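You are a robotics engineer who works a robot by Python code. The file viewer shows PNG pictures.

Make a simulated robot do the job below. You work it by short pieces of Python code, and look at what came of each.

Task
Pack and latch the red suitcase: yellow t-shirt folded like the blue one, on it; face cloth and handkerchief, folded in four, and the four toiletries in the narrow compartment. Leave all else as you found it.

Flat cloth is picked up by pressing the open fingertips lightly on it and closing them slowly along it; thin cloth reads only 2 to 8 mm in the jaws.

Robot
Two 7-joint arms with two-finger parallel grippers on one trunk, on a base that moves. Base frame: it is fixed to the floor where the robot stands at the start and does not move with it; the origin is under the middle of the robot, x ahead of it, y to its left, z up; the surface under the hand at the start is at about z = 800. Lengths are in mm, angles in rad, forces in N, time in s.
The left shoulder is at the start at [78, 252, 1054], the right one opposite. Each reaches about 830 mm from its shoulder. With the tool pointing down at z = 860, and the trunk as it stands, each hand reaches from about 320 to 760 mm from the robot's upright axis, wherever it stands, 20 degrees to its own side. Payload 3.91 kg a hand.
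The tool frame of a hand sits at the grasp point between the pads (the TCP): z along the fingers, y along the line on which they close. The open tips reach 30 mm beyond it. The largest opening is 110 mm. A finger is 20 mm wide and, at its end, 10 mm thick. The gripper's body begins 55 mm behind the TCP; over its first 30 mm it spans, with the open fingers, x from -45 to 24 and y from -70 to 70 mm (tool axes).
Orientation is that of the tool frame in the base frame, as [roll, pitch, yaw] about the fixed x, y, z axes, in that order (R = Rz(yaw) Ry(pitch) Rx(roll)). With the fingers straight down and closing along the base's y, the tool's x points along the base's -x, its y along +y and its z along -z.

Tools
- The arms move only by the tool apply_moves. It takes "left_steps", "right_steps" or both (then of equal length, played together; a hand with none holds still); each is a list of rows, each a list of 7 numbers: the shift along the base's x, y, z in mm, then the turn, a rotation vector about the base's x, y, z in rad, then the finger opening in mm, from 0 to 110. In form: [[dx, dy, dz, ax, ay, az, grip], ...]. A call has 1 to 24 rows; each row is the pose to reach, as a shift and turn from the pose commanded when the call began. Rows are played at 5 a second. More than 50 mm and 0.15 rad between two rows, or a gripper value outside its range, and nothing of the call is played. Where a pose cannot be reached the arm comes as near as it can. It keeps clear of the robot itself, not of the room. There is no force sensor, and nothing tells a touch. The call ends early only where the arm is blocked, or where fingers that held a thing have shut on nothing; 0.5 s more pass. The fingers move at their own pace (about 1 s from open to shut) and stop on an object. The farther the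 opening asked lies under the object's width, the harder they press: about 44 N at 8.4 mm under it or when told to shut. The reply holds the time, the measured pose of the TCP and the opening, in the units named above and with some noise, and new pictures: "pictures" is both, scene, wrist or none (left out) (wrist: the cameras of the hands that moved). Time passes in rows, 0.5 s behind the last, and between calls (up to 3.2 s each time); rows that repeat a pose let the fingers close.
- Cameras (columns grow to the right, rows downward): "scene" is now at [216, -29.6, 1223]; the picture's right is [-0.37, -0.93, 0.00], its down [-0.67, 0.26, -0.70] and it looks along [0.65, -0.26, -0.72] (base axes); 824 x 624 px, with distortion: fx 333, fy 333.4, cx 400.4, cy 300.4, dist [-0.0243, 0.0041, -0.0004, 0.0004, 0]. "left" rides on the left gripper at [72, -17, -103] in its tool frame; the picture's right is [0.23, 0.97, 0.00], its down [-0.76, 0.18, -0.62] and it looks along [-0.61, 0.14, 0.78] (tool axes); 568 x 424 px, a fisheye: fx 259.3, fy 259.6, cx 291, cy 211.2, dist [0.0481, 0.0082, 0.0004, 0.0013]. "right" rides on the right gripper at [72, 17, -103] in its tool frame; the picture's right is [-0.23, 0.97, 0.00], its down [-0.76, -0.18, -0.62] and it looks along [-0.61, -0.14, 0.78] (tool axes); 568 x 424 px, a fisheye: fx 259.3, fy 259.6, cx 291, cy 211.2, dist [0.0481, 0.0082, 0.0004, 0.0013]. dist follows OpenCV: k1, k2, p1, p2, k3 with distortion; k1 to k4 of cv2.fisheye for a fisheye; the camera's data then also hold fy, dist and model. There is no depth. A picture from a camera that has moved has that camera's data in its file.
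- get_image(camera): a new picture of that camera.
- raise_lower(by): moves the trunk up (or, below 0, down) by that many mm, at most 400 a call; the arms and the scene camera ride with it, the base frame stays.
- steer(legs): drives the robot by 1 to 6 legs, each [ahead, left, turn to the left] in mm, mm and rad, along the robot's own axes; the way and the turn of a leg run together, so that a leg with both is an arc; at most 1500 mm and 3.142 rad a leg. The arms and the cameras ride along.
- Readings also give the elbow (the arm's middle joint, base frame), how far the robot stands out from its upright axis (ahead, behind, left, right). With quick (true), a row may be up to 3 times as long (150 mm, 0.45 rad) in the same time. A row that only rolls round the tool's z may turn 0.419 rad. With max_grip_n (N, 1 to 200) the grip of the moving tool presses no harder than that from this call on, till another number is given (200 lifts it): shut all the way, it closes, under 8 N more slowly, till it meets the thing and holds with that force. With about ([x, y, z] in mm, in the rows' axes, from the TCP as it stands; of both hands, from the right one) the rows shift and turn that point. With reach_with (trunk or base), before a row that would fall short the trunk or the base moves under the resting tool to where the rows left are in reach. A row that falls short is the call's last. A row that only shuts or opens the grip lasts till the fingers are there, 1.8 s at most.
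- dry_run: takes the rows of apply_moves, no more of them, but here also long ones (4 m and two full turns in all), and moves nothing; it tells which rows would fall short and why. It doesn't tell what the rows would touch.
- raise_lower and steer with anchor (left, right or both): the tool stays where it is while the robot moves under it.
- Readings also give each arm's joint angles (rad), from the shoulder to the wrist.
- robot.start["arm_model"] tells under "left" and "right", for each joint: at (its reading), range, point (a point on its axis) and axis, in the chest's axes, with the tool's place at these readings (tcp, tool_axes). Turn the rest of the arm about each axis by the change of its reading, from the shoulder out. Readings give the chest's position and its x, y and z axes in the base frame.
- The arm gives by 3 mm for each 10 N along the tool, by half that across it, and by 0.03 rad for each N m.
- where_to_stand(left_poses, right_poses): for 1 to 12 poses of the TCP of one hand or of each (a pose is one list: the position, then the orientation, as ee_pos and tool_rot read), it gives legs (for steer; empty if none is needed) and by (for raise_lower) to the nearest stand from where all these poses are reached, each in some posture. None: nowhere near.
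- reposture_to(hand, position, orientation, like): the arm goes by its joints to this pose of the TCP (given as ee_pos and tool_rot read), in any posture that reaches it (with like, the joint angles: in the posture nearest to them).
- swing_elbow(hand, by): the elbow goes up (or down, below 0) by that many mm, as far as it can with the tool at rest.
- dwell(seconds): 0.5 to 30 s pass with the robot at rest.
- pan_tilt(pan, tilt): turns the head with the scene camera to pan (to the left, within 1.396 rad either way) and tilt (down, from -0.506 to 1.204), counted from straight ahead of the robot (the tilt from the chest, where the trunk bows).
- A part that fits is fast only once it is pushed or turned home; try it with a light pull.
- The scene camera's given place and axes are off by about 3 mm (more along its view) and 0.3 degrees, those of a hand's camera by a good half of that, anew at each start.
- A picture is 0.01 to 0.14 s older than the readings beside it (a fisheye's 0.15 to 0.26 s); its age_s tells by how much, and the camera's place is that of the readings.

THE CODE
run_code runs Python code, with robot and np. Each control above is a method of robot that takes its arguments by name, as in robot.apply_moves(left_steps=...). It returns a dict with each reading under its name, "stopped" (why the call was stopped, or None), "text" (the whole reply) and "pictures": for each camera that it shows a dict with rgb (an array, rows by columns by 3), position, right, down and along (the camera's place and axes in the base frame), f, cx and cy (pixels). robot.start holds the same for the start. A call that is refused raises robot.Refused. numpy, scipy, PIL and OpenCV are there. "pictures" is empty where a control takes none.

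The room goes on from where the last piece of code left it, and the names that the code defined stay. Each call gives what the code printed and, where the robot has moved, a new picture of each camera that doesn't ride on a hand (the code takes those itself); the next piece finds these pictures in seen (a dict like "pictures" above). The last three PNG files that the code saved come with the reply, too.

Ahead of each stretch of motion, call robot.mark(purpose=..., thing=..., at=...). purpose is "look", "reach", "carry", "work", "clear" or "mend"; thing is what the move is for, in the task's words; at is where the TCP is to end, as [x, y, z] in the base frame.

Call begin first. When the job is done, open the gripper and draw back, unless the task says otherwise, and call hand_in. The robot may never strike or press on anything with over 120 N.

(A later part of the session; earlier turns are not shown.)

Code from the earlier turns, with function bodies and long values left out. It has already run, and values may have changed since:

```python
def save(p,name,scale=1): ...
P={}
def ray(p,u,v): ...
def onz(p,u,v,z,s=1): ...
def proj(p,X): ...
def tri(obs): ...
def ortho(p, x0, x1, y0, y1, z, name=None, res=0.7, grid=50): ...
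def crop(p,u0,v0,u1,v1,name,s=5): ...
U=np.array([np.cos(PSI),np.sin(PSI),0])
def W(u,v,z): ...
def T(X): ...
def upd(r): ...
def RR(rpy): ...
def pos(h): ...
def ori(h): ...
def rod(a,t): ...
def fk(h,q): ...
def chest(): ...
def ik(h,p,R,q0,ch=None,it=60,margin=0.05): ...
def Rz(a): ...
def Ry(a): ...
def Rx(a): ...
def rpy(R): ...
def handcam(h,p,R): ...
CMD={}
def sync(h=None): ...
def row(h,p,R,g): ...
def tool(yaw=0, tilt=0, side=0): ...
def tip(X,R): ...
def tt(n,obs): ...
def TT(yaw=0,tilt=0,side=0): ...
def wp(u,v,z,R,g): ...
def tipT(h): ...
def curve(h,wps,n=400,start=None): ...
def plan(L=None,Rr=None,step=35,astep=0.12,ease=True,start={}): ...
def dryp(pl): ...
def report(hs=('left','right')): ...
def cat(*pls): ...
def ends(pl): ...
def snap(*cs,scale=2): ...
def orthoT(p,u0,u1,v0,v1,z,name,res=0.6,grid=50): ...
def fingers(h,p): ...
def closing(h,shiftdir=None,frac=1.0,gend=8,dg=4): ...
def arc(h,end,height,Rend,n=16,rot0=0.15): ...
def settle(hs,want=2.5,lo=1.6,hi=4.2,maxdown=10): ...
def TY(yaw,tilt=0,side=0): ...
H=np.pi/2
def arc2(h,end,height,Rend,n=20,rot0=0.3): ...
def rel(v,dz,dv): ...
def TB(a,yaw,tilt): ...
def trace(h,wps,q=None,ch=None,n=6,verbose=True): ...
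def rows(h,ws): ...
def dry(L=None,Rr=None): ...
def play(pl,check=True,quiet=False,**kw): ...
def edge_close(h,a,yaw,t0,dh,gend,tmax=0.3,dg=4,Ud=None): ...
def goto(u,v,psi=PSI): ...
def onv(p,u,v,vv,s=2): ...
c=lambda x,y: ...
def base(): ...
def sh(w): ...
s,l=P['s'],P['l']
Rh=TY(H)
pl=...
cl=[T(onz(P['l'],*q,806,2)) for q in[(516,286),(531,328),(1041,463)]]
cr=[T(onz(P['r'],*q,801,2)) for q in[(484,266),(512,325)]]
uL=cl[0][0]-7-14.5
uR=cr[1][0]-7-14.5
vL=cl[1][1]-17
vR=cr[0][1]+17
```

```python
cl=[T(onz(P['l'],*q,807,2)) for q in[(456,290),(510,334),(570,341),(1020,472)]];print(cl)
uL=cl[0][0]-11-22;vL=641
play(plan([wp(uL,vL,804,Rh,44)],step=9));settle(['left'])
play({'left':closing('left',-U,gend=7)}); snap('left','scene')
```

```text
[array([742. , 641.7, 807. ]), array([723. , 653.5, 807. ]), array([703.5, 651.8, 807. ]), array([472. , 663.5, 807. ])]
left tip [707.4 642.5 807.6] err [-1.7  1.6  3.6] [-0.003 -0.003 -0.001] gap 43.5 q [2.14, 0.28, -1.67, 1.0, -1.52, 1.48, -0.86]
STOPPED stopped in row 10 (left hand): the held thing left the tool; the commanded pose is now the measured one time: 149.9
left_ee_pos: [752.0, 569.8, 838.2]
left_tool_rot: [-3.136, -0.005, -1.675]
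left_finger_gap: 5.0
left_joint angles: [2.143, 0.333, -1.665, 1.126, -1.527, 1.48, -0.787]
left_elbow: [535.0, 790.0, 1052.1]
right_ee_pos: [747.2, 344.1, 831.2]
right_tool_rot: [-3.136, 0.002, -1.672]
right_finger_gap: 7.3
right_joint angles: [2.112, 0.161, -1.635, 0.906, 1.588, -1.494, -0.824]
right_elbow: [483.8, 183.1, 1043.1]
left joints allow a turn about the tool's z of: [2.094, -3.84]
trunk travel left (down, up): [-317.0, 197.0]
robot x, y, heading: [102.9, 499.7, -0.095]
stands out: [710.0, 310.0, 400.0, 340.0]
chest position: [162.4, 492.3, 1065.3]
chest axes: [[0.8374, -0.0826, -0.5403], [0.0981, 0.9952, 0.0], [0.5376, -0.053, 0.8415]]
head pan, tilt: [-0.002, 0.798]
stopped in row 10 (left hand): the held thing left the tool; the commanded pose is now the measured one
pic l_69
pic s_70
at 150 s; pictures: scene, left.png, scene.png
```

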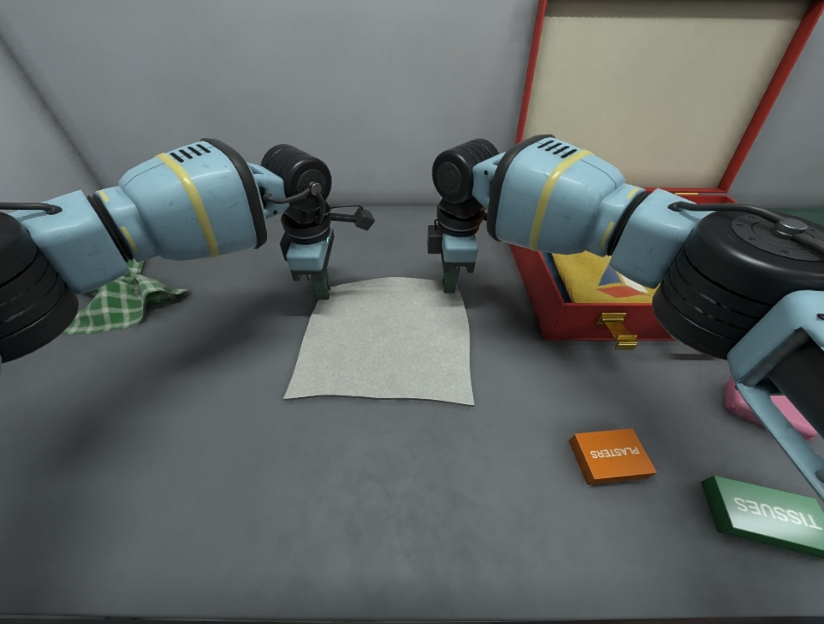

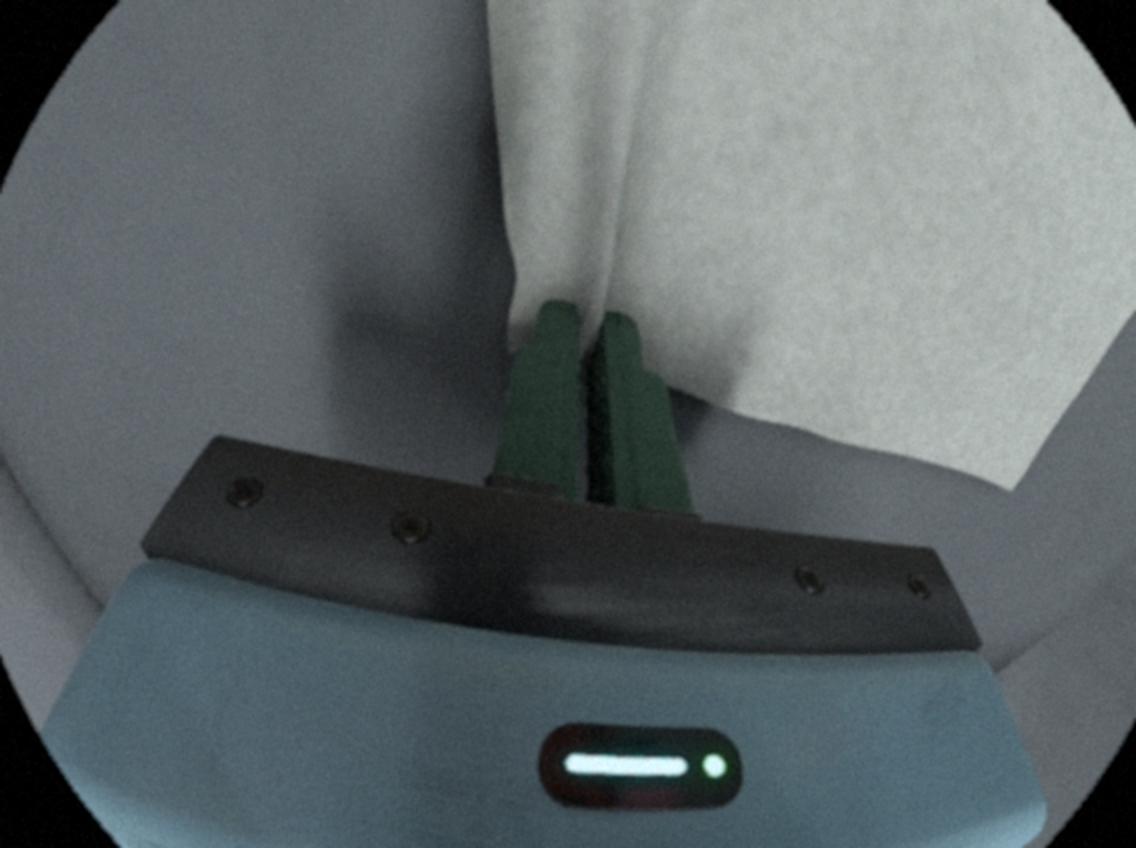

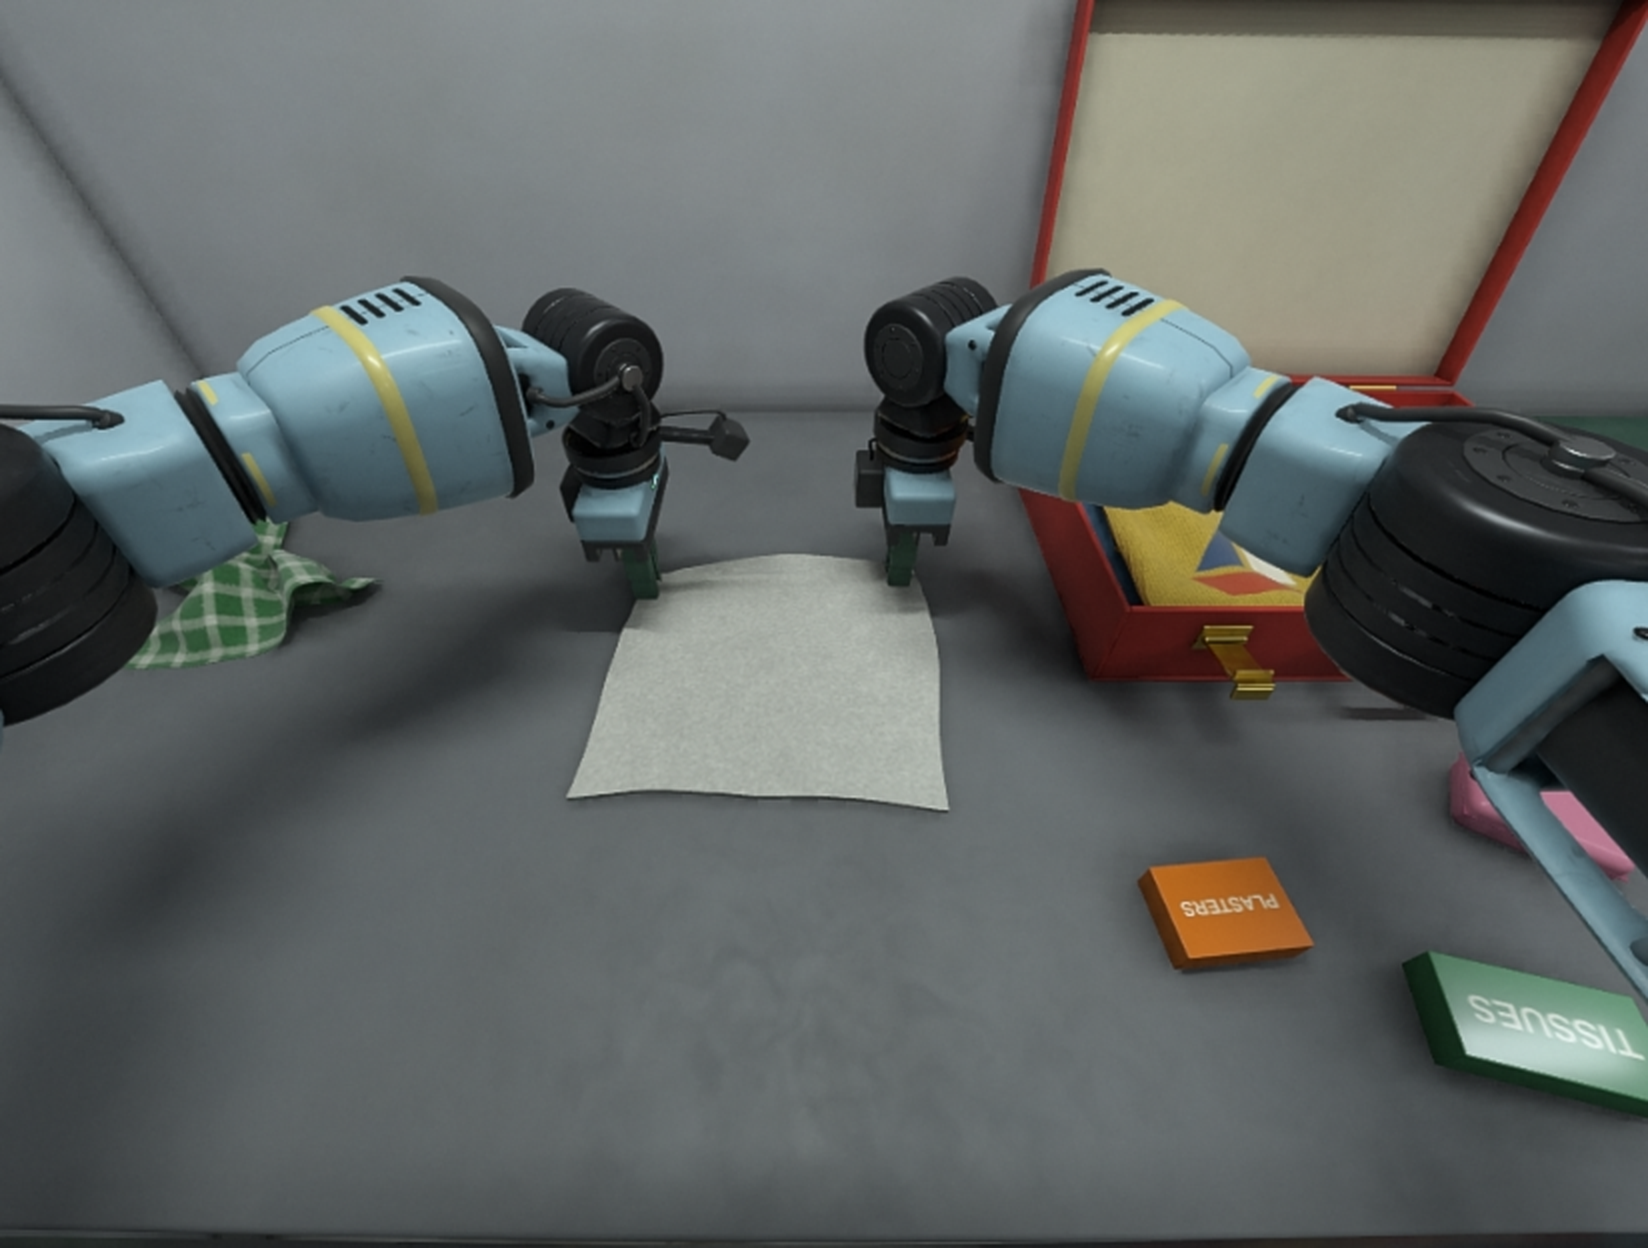

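```python
p_,R_,_=CMD['left']
play({'left':[(p_,R_,0),(p_,R_,0)]},check=False);snap('left');crop(P['l'],230,110,370,220,'c1.png',8)
```

```text
left tip [691.4 642.  808.1] err [-0.1  0.1 -0.1] [0. 0. 0.] gap 5.0 q [2.14, 0.33, -1.66, 1.13, -1.53, 1.48, -0.79]
pic l_71
at 155 s; pictures: scene, left.png, c1.png
```

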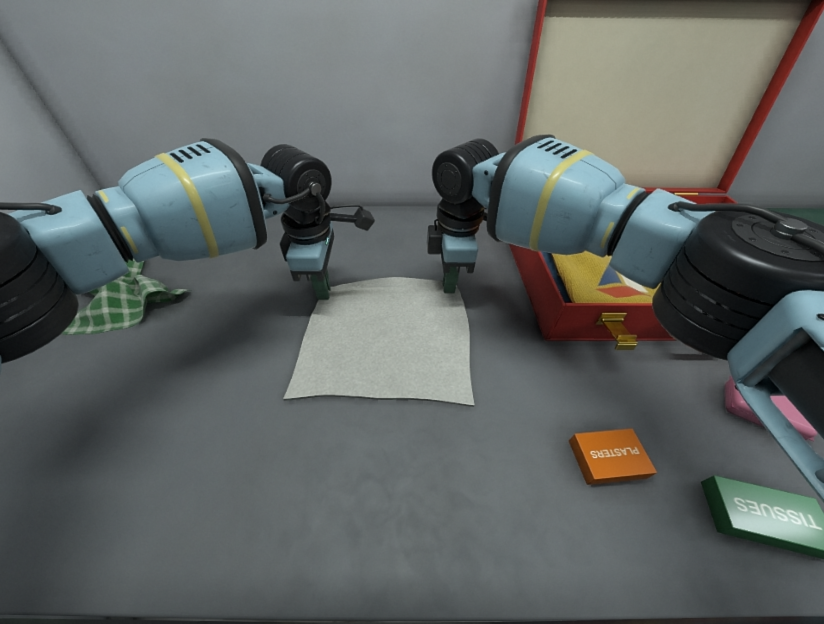

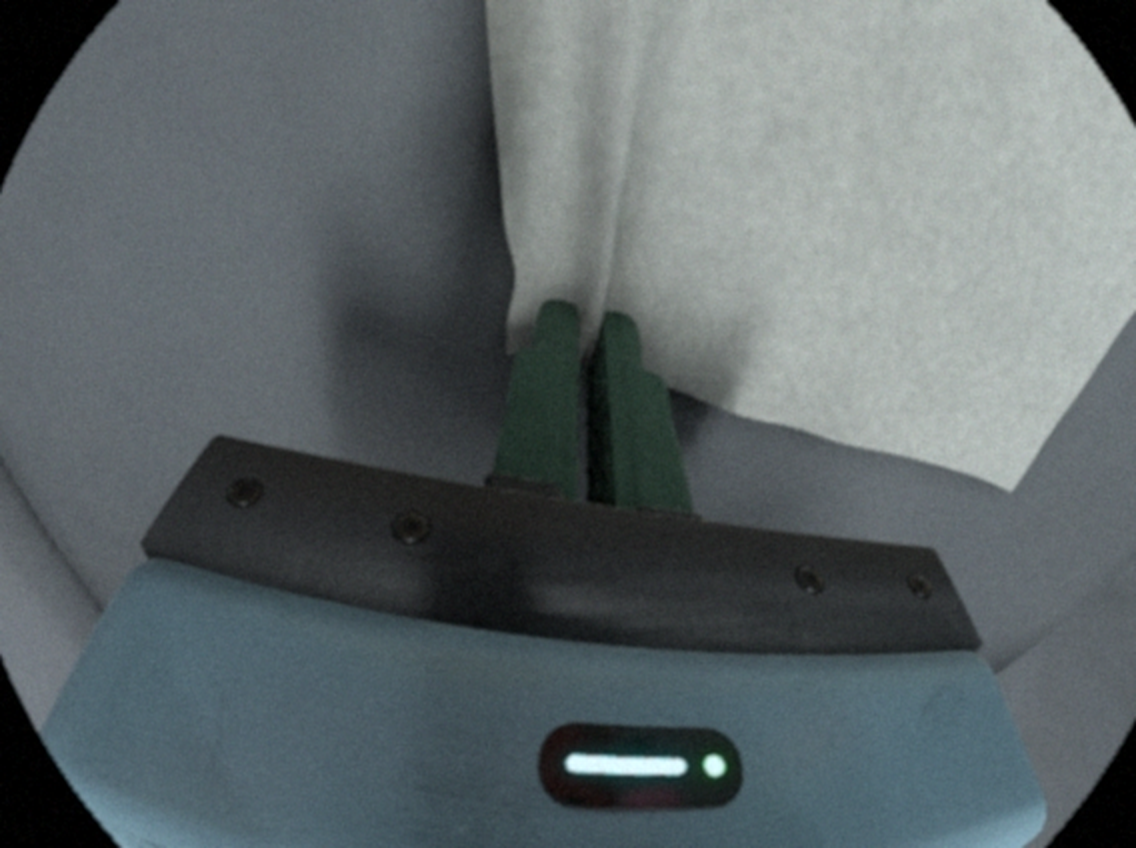

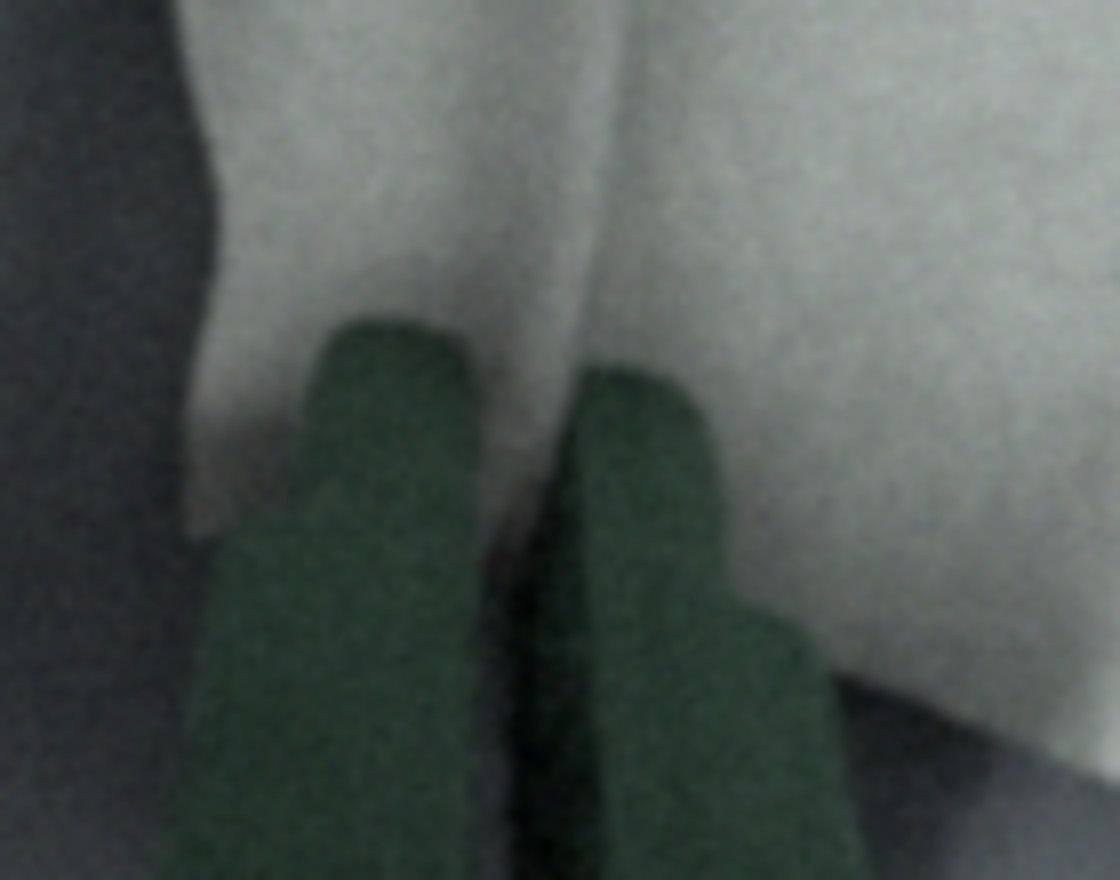

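```python
s=P['s'];print([T(onz(s,*q,803,2)).tolist() for q in[(568,798),(948,810)]])
pl={'left':arc('left',(556,644,821),55,TY(H,0.85),n=14),'right':arc('right',(524,420,815),75,TY(H,0.85),n=14)}
robot.mark(purpose='work',thing='face cloth, first fold',at=pl['left'][-1][0].round().tolist())
if play(pl): snap('scene','left','right')
```

```text
[[493.9, 666.7, 803.0], [485.6, 406.8, 803.0]]
left tip [555.7 644.1 819.7] err [-0.2  0.1 -1.2] [0.003 0.005 0.001] gap 4.8 q [2.12, 0.67, -1.9, 2.36, -2.66, 1.53, 0.27]
right tip [525.1 421.2 817.9] err [1.1 1.1 2.9] [0.005 0.001 0.001] gap 2.5 q [2.14, 0.45, -1.93, 2.36, 0.53, -1.67, 0.44]
pic s_72
pic l_73
pic r_74
at 159 s; pictures: scene, scene.png, left.png, right.png
```

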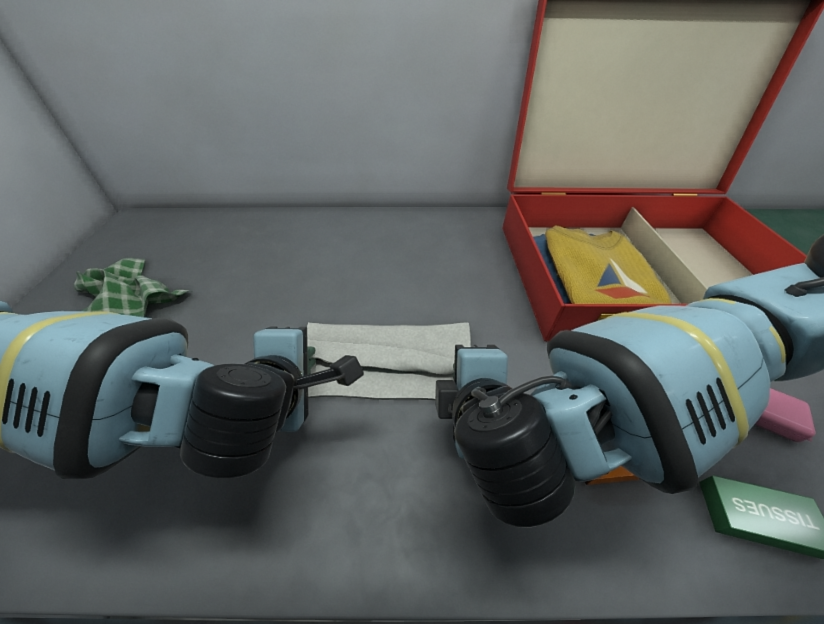

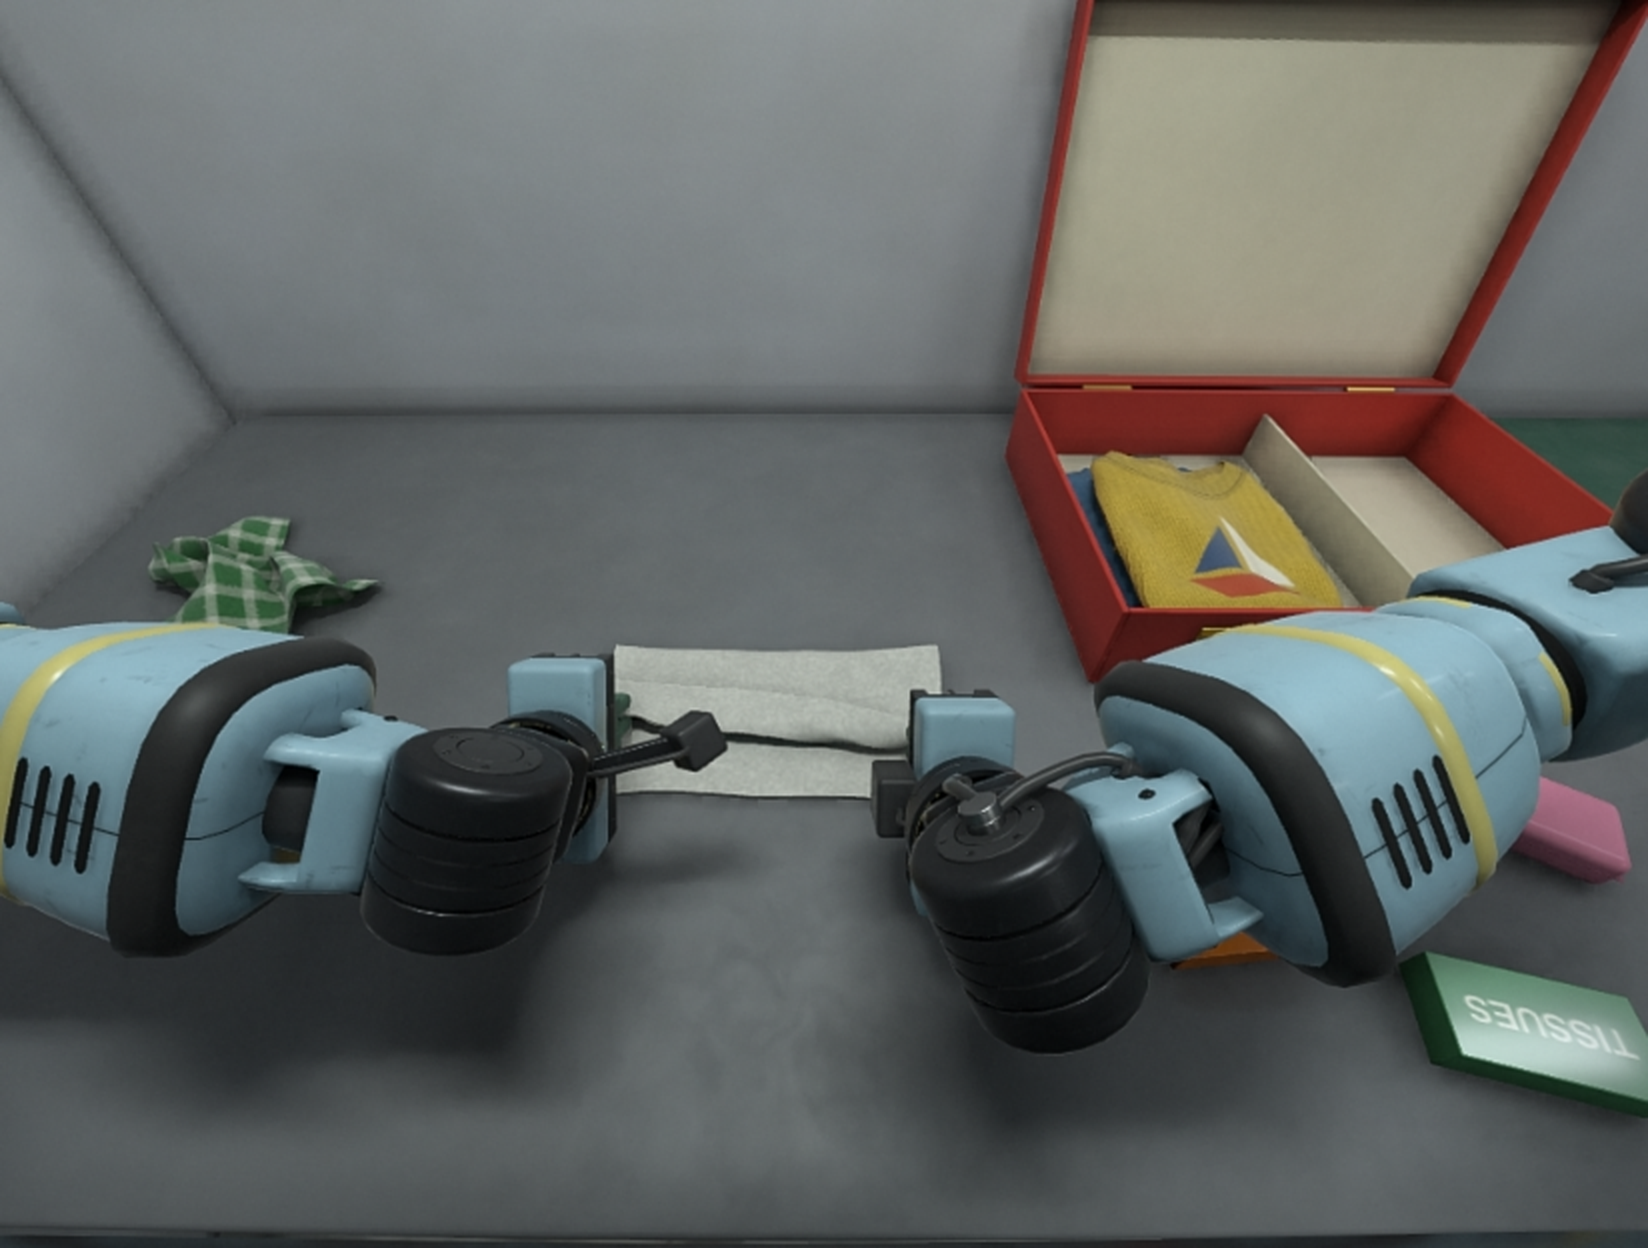

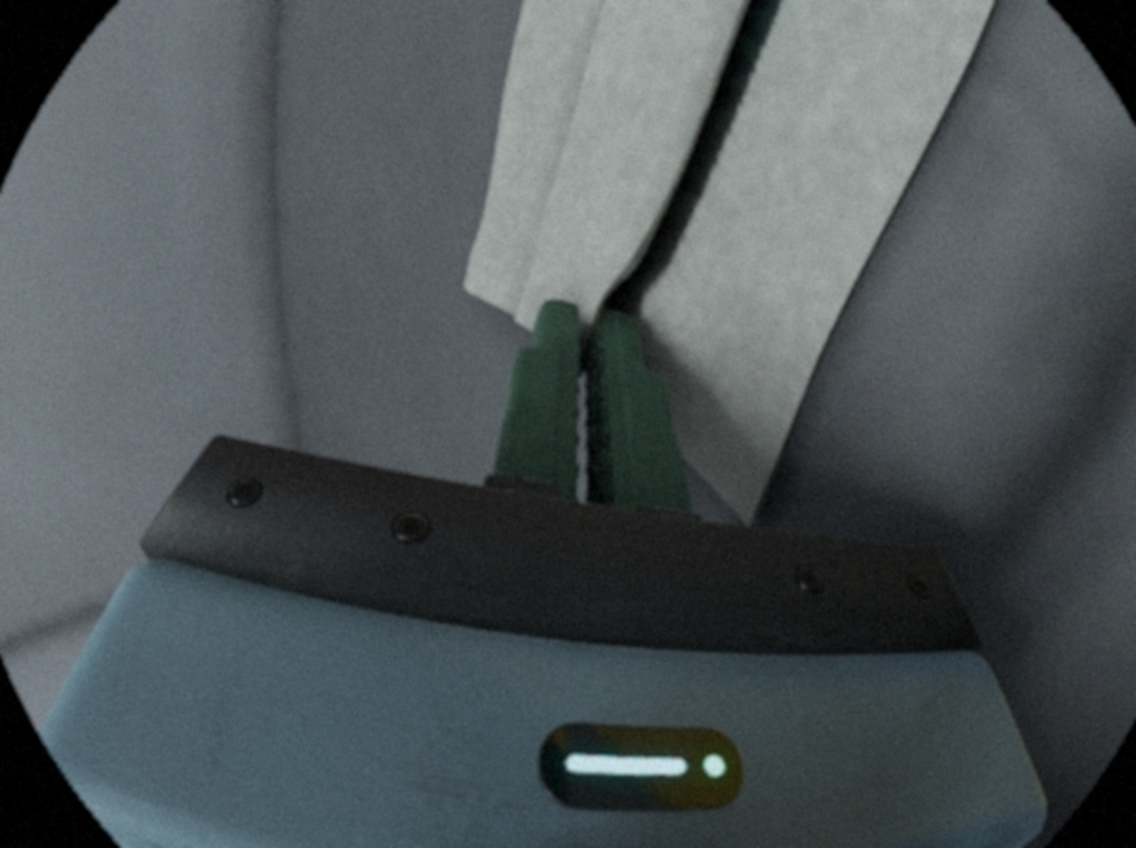

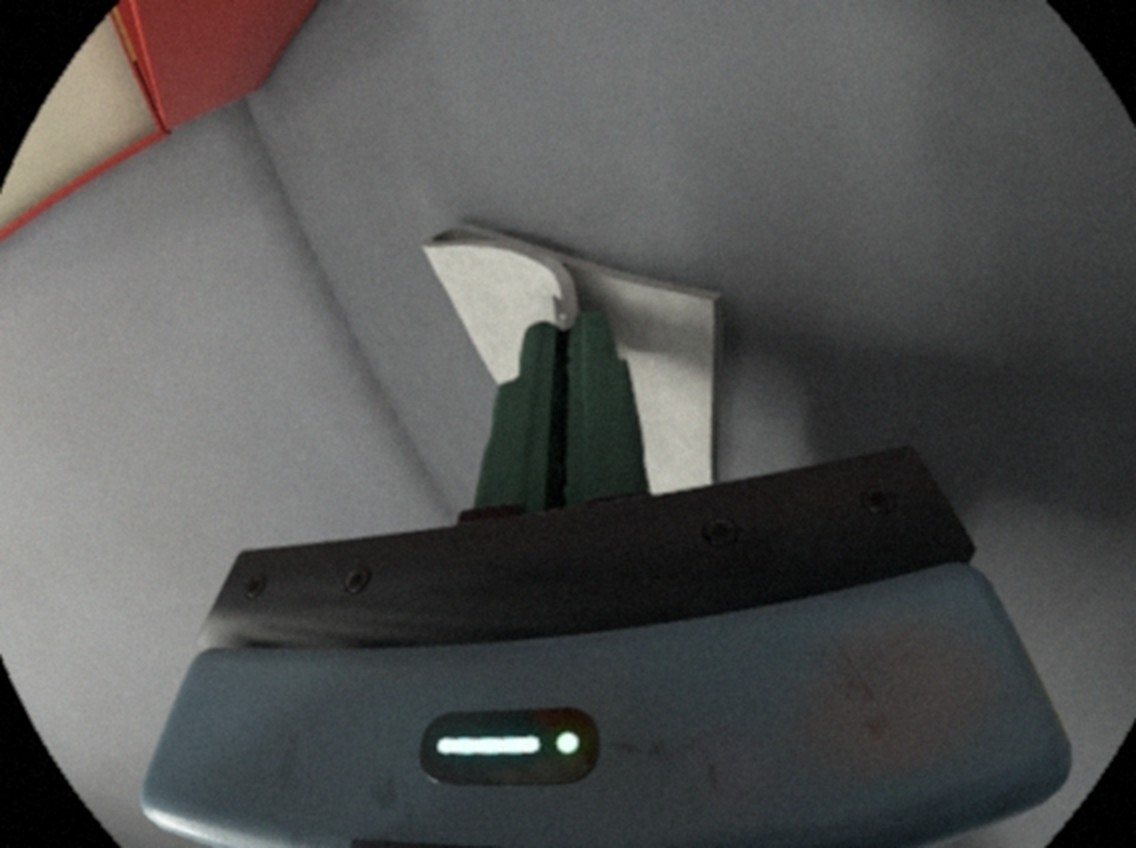

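```python
sync('right')
s=P['s'];print([T(onz(s,*q,z,2)).tolist() for q,z in[((615,646),808),((938,646),808),((750,797),803),((618,792),803),((800,738),812),((700,683),815),((860,708),815)]])
def rel(u,v,z): # z: table level of that hand
    return [wp(u,v,z+19,TY(H,0.82),10),wp(u-1,v,z+22,TY(H,0.72),22),wp(u-4,v,z+20,TY(H,0.58),26),wp(u-10,v,z+18,TY(H,0.44),26)]
pl={'left':rel(556,644,803.5),'right':rel(525,421,797.7)}
robot.mark(purpose='clear',thing='face cloth',at=pl['left'][-1][0].round().tolist())
if play(pl): snap('scene','left','right')
```

```text
[[628.2, 660.0, 808.0], [628.5, 393.8, 808.0], [495.9, 541.7, 803.0], [499.4, 633.9, 803.0], [537.7, 507.2, 812.0], [585.0, 584.4, 815.0], [561.9, 462.5, 815.0]]
left tip [545.6 644.  820.4] err [-0.3  0.  -1. ] [ 0.004  0.005 -0.005] gap 26.2 q [2.22, 0.68, -1.77, 2.2, -2.05, 1.4, 0.01]
right tip [514.4 421.3 815.8] err [-0.7  0.3  0.1] [ 0.002 -0.002 -0.   ] gap 26.5 q [2.2, 0.51, -1.76, 2.23, 1.07, -1.49, 0.2]
pic s_75
pic l_76
pic r_77
at 160 s; pictures: scene, scene.png, left.png, right.png
```

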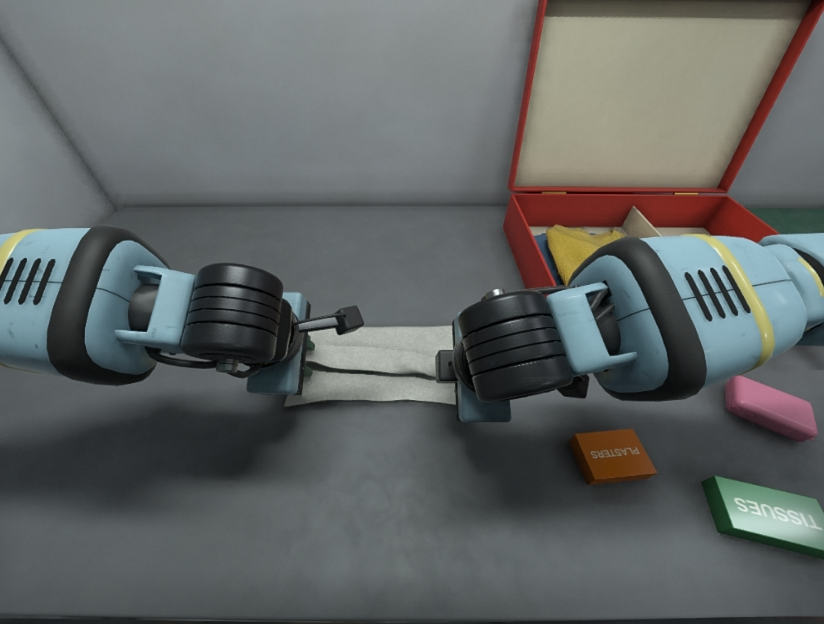

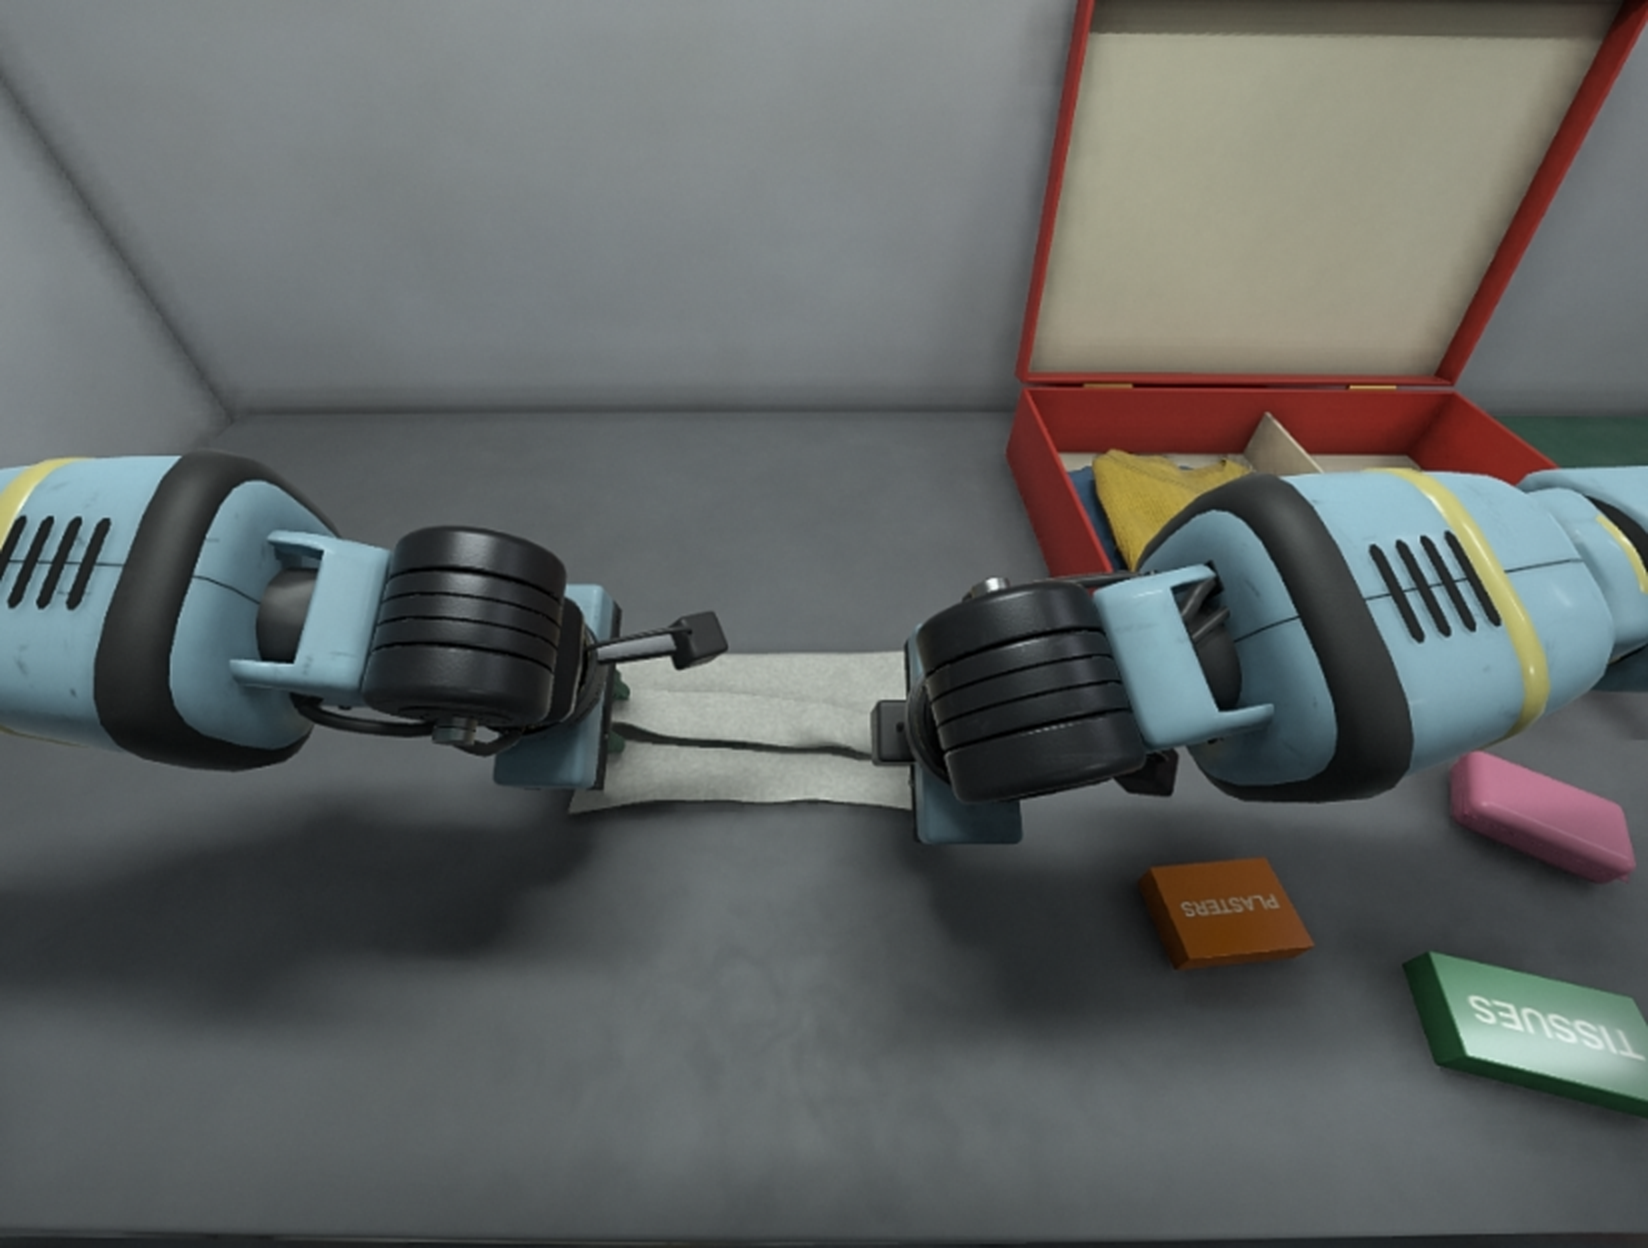

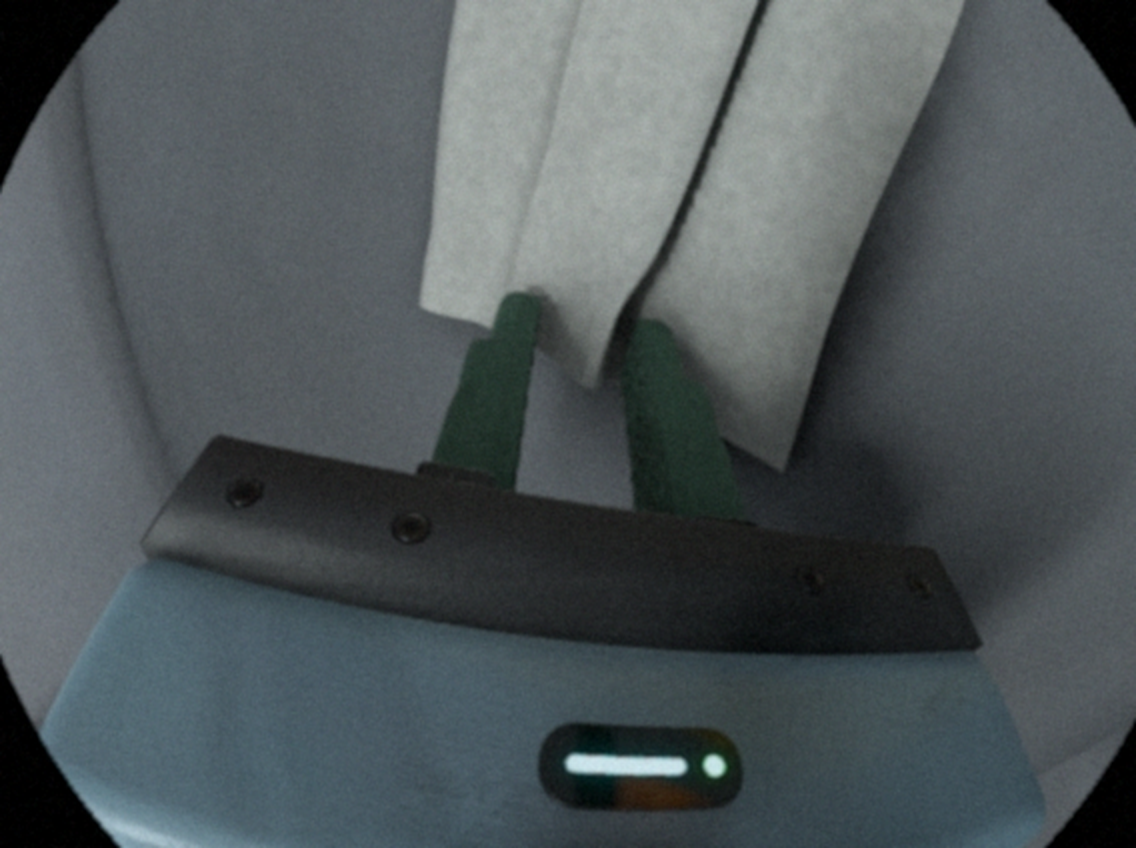

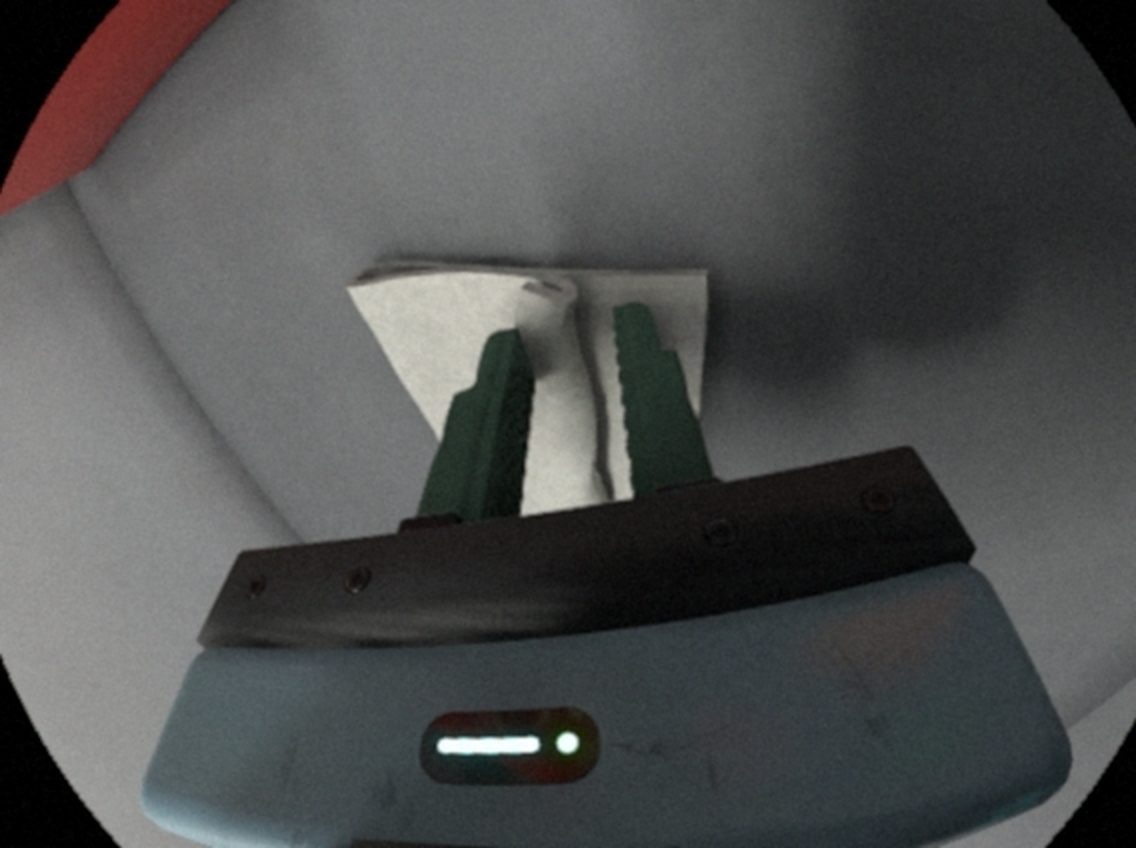

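```python
l,r_,s=P['l'],P['r'],P['s']
print('L tail edge',[T(onz(l,*q,815,2))[:2].tolist() for q in[(580,0),(545,150),(510,285)]],'front',[T(onz(l,*q,813,2))[:2].tolist() for q in[(758,0),(700,150),(640,290),(597,386)]],'fold',[T(onz(l,*q,809,2))[:2].tolist() for q in[(455,0),(420,305)]],'near',[T(onz(l,*q,806,2))[:2].tolist() for q in[(962,0),(850,270),(785,470)]])
print('R tail edge',[T(onz(r_,*q,809,2))[:2].tolist() for q in[(522,287),(515,315)]],'front',[T(onz(r_,*q,805,2))[:2].tolist() for q in[(577,292),(590,400),(600,480)]],'fold',[T(onz(r_,*q,804,2))[:2].tolist() for q in[(348,289),(440,440)]],'near',[T(onz(r_,*q,799,2))[:2].tolist() for q in[(707,271),(700,410)]])
print('S',[T(onz(s,*q,812,2))[:2].tolist() for q in[(650,688),(760,695),(820,705),(865,716)]])
```

```text
L tail edge [[570.9, 555.1], [571.3, 596.4], [574.3, 639.7]] front [[528.3, 545.1], [530.7, 584.4], [534.7, 626.3], [538.7, 662.2]] fold [[614.5, 558.9], [613.8, 664.2]] near [[484.4, 526.4], [484.1, 599.6], [472.6, 665.4]]
R tail edge [[535.4, 408.1], [541.6, 418.1]] front [[519.0, 412.3], [525.0, 454.6], [530.7, 496.6]] fold [[628.2, 406.4], [616.2, 489.8]] near [[479.9, 408.6], [487.2, 459.2]]
S [[581.3, 622.3], [574.8, 537.6], [565.7, 492.2], [555.8, 459.1]]
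at 160 s; pictures: none, as the robot has not moved
```

```python
ZT={'left':804.2,'right':797.3}
def two(h,uN,hN,uF,hF,v):
    t=np.arctan2(hF-hN,uF-uN+10);R=TY(H,t)
    return wp((uN+uF)/2,v,ZT[h]+(hN+hF)/2,R,float(np.hypot(uF-uN,hF-hN)))
pl=plan([wp(548,638,ZT['left']+28,TY(H,0.3),26),two('left',571,24,596,22,628),two('left',571,7,596,4,628)],[wp(520,426,ZT['right']+28,TY(H,0.3),32),two('right',546,24,590,22,436),two('right',546,7,590,4,436)],step=18)
robot.mark(purpose='mend',thing='face cloth, roll out the turned-back edge',at=W(547,628,840).round().tolist())
if play(pl): snap('left','right')
```

```text
left tip [583.9 627.8 813.2] err [ 0.5 -0.   3.5] [-0.006  0.003  0.001] gap 25.2 q [2.17, 0.48, -1.68, 1.58, -1.47, 1.51, -0.48]
right tip [567.  437.  805.5] err [-1.3  1.   2.7] [-0.001 -0.007 -0.001] gap 42.4 q [2.13, 0.38, -1.65, 1.62, 1.61, -1.5, -0.34]
pic l_78
pic r_79
at 162 s; pictures: scene, left.png, right.png
```

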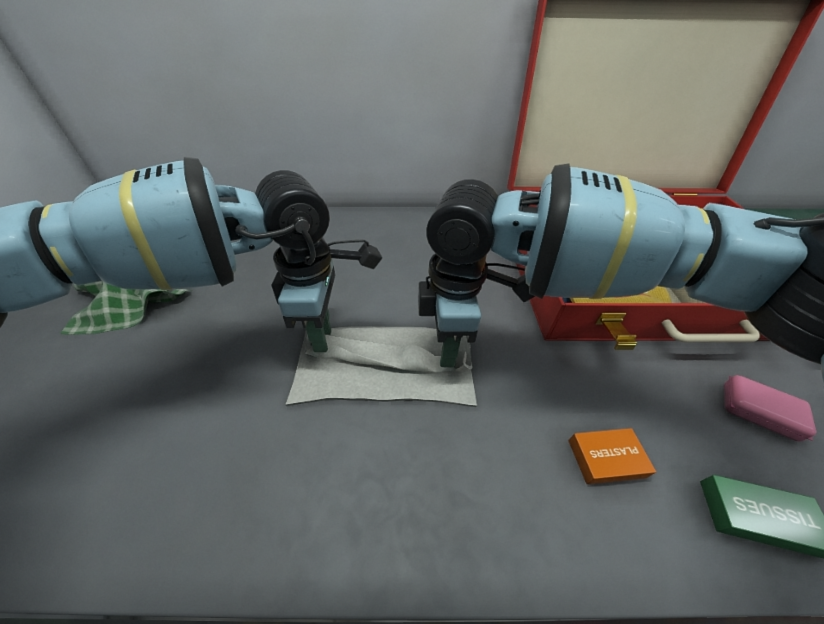

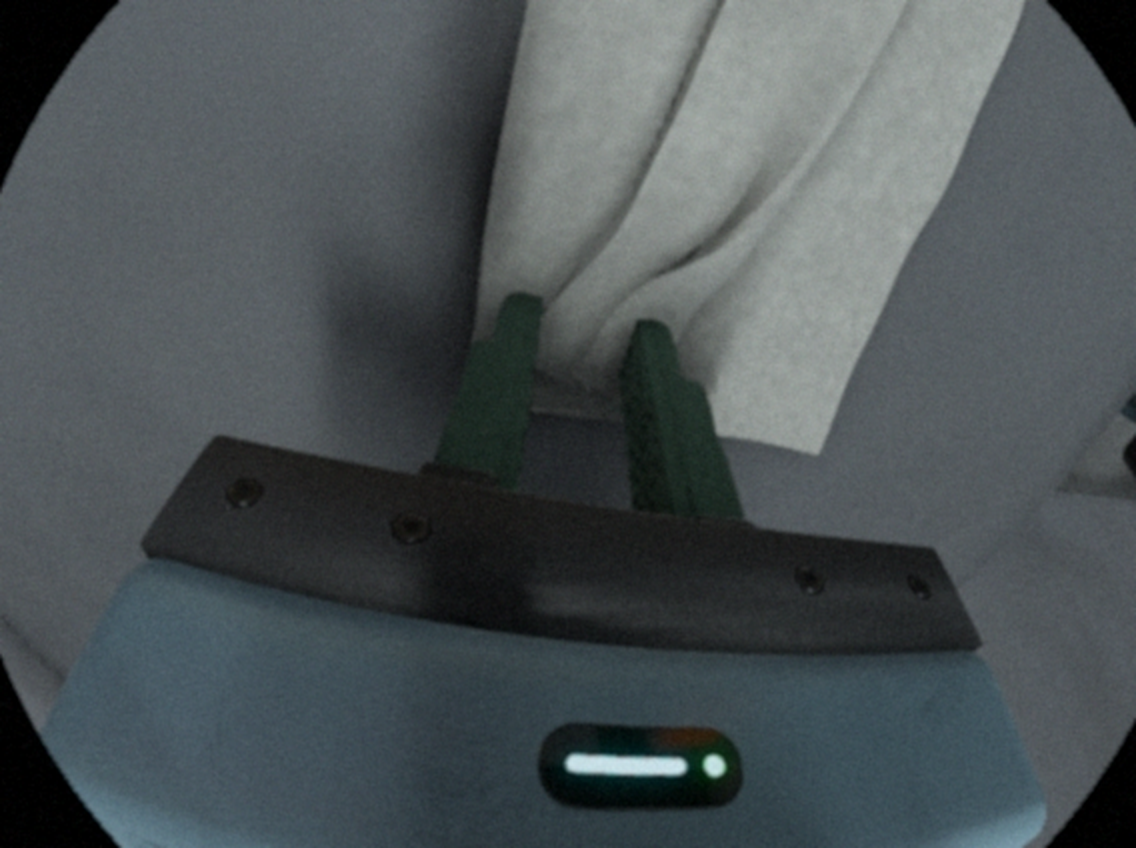

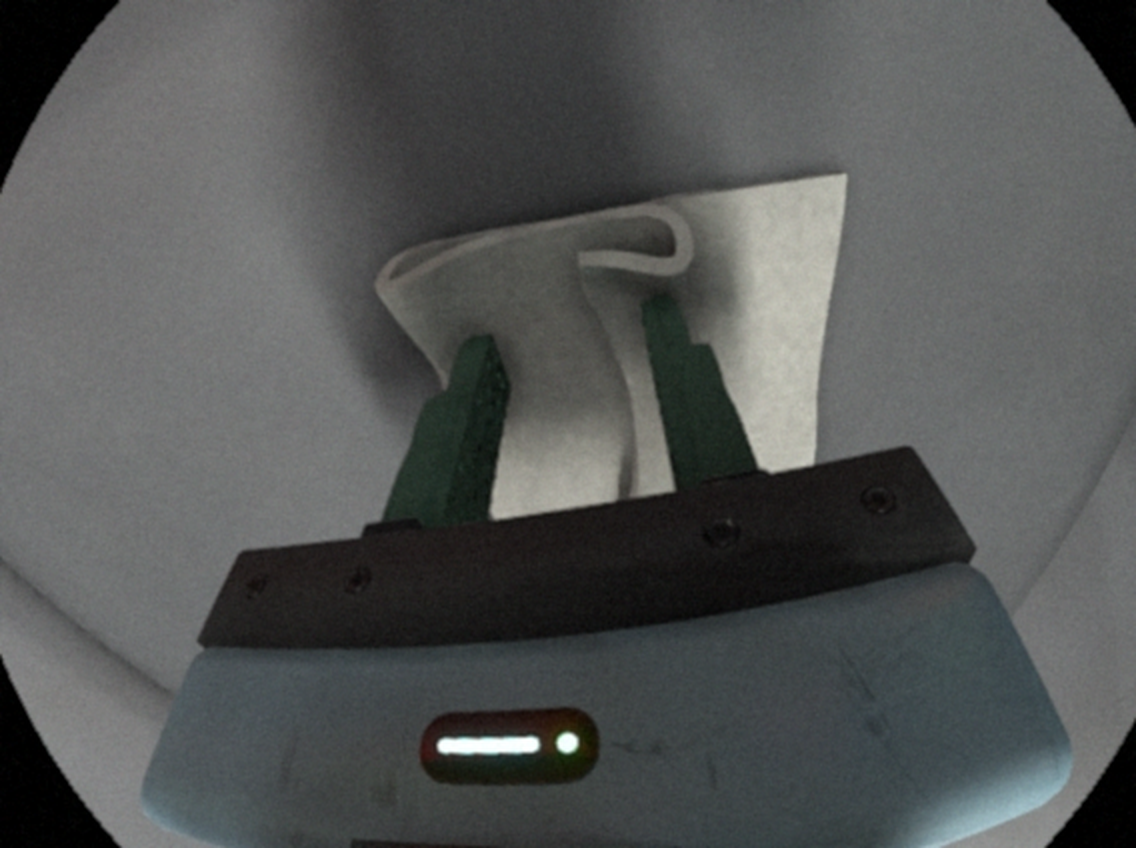

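```python
l,r_,s=P['l'],P['r'],seen['scene']
crop(l,220,40,440,240,'c1.png',6);crop(s,280,315,485,410,'c2.png',7)
print('L tail edge',[T(onz(l,*q,815,2))[:2].tolist() for q in[(720,0),(660,140),(610,240),(548,312)]],'front',[T(onz(l,*q,813,2))[:2].tolist() for q in[(905,10),(810,170),(740,270),(690,345)]])
print('R tail edge',[T(onz(r_,*q,812,2))[:2].tolist() for q in[(580,255),(610,340),(632,420),(620,495)]],'front',[T(onz(r_,*q,808,2))[:2].tolist() for q in[(692,250)]])
```

```text
L tail edge [[574.4, 531.6], [578.6, 568.2], [583.9, 596.4], [595.5, 620.2]] front [[526.0, 513.2], [535.9, 563.7], [544.7, 596.9], [550.9, 623.7]]
R tail edge [[561.5, 410.2], [559.1, 436.6], [557.9, 466.1], [567.6, 498.2]] front [[532.1, 416.9]]
at 162 s; pictures: c1.png, c2.png
```

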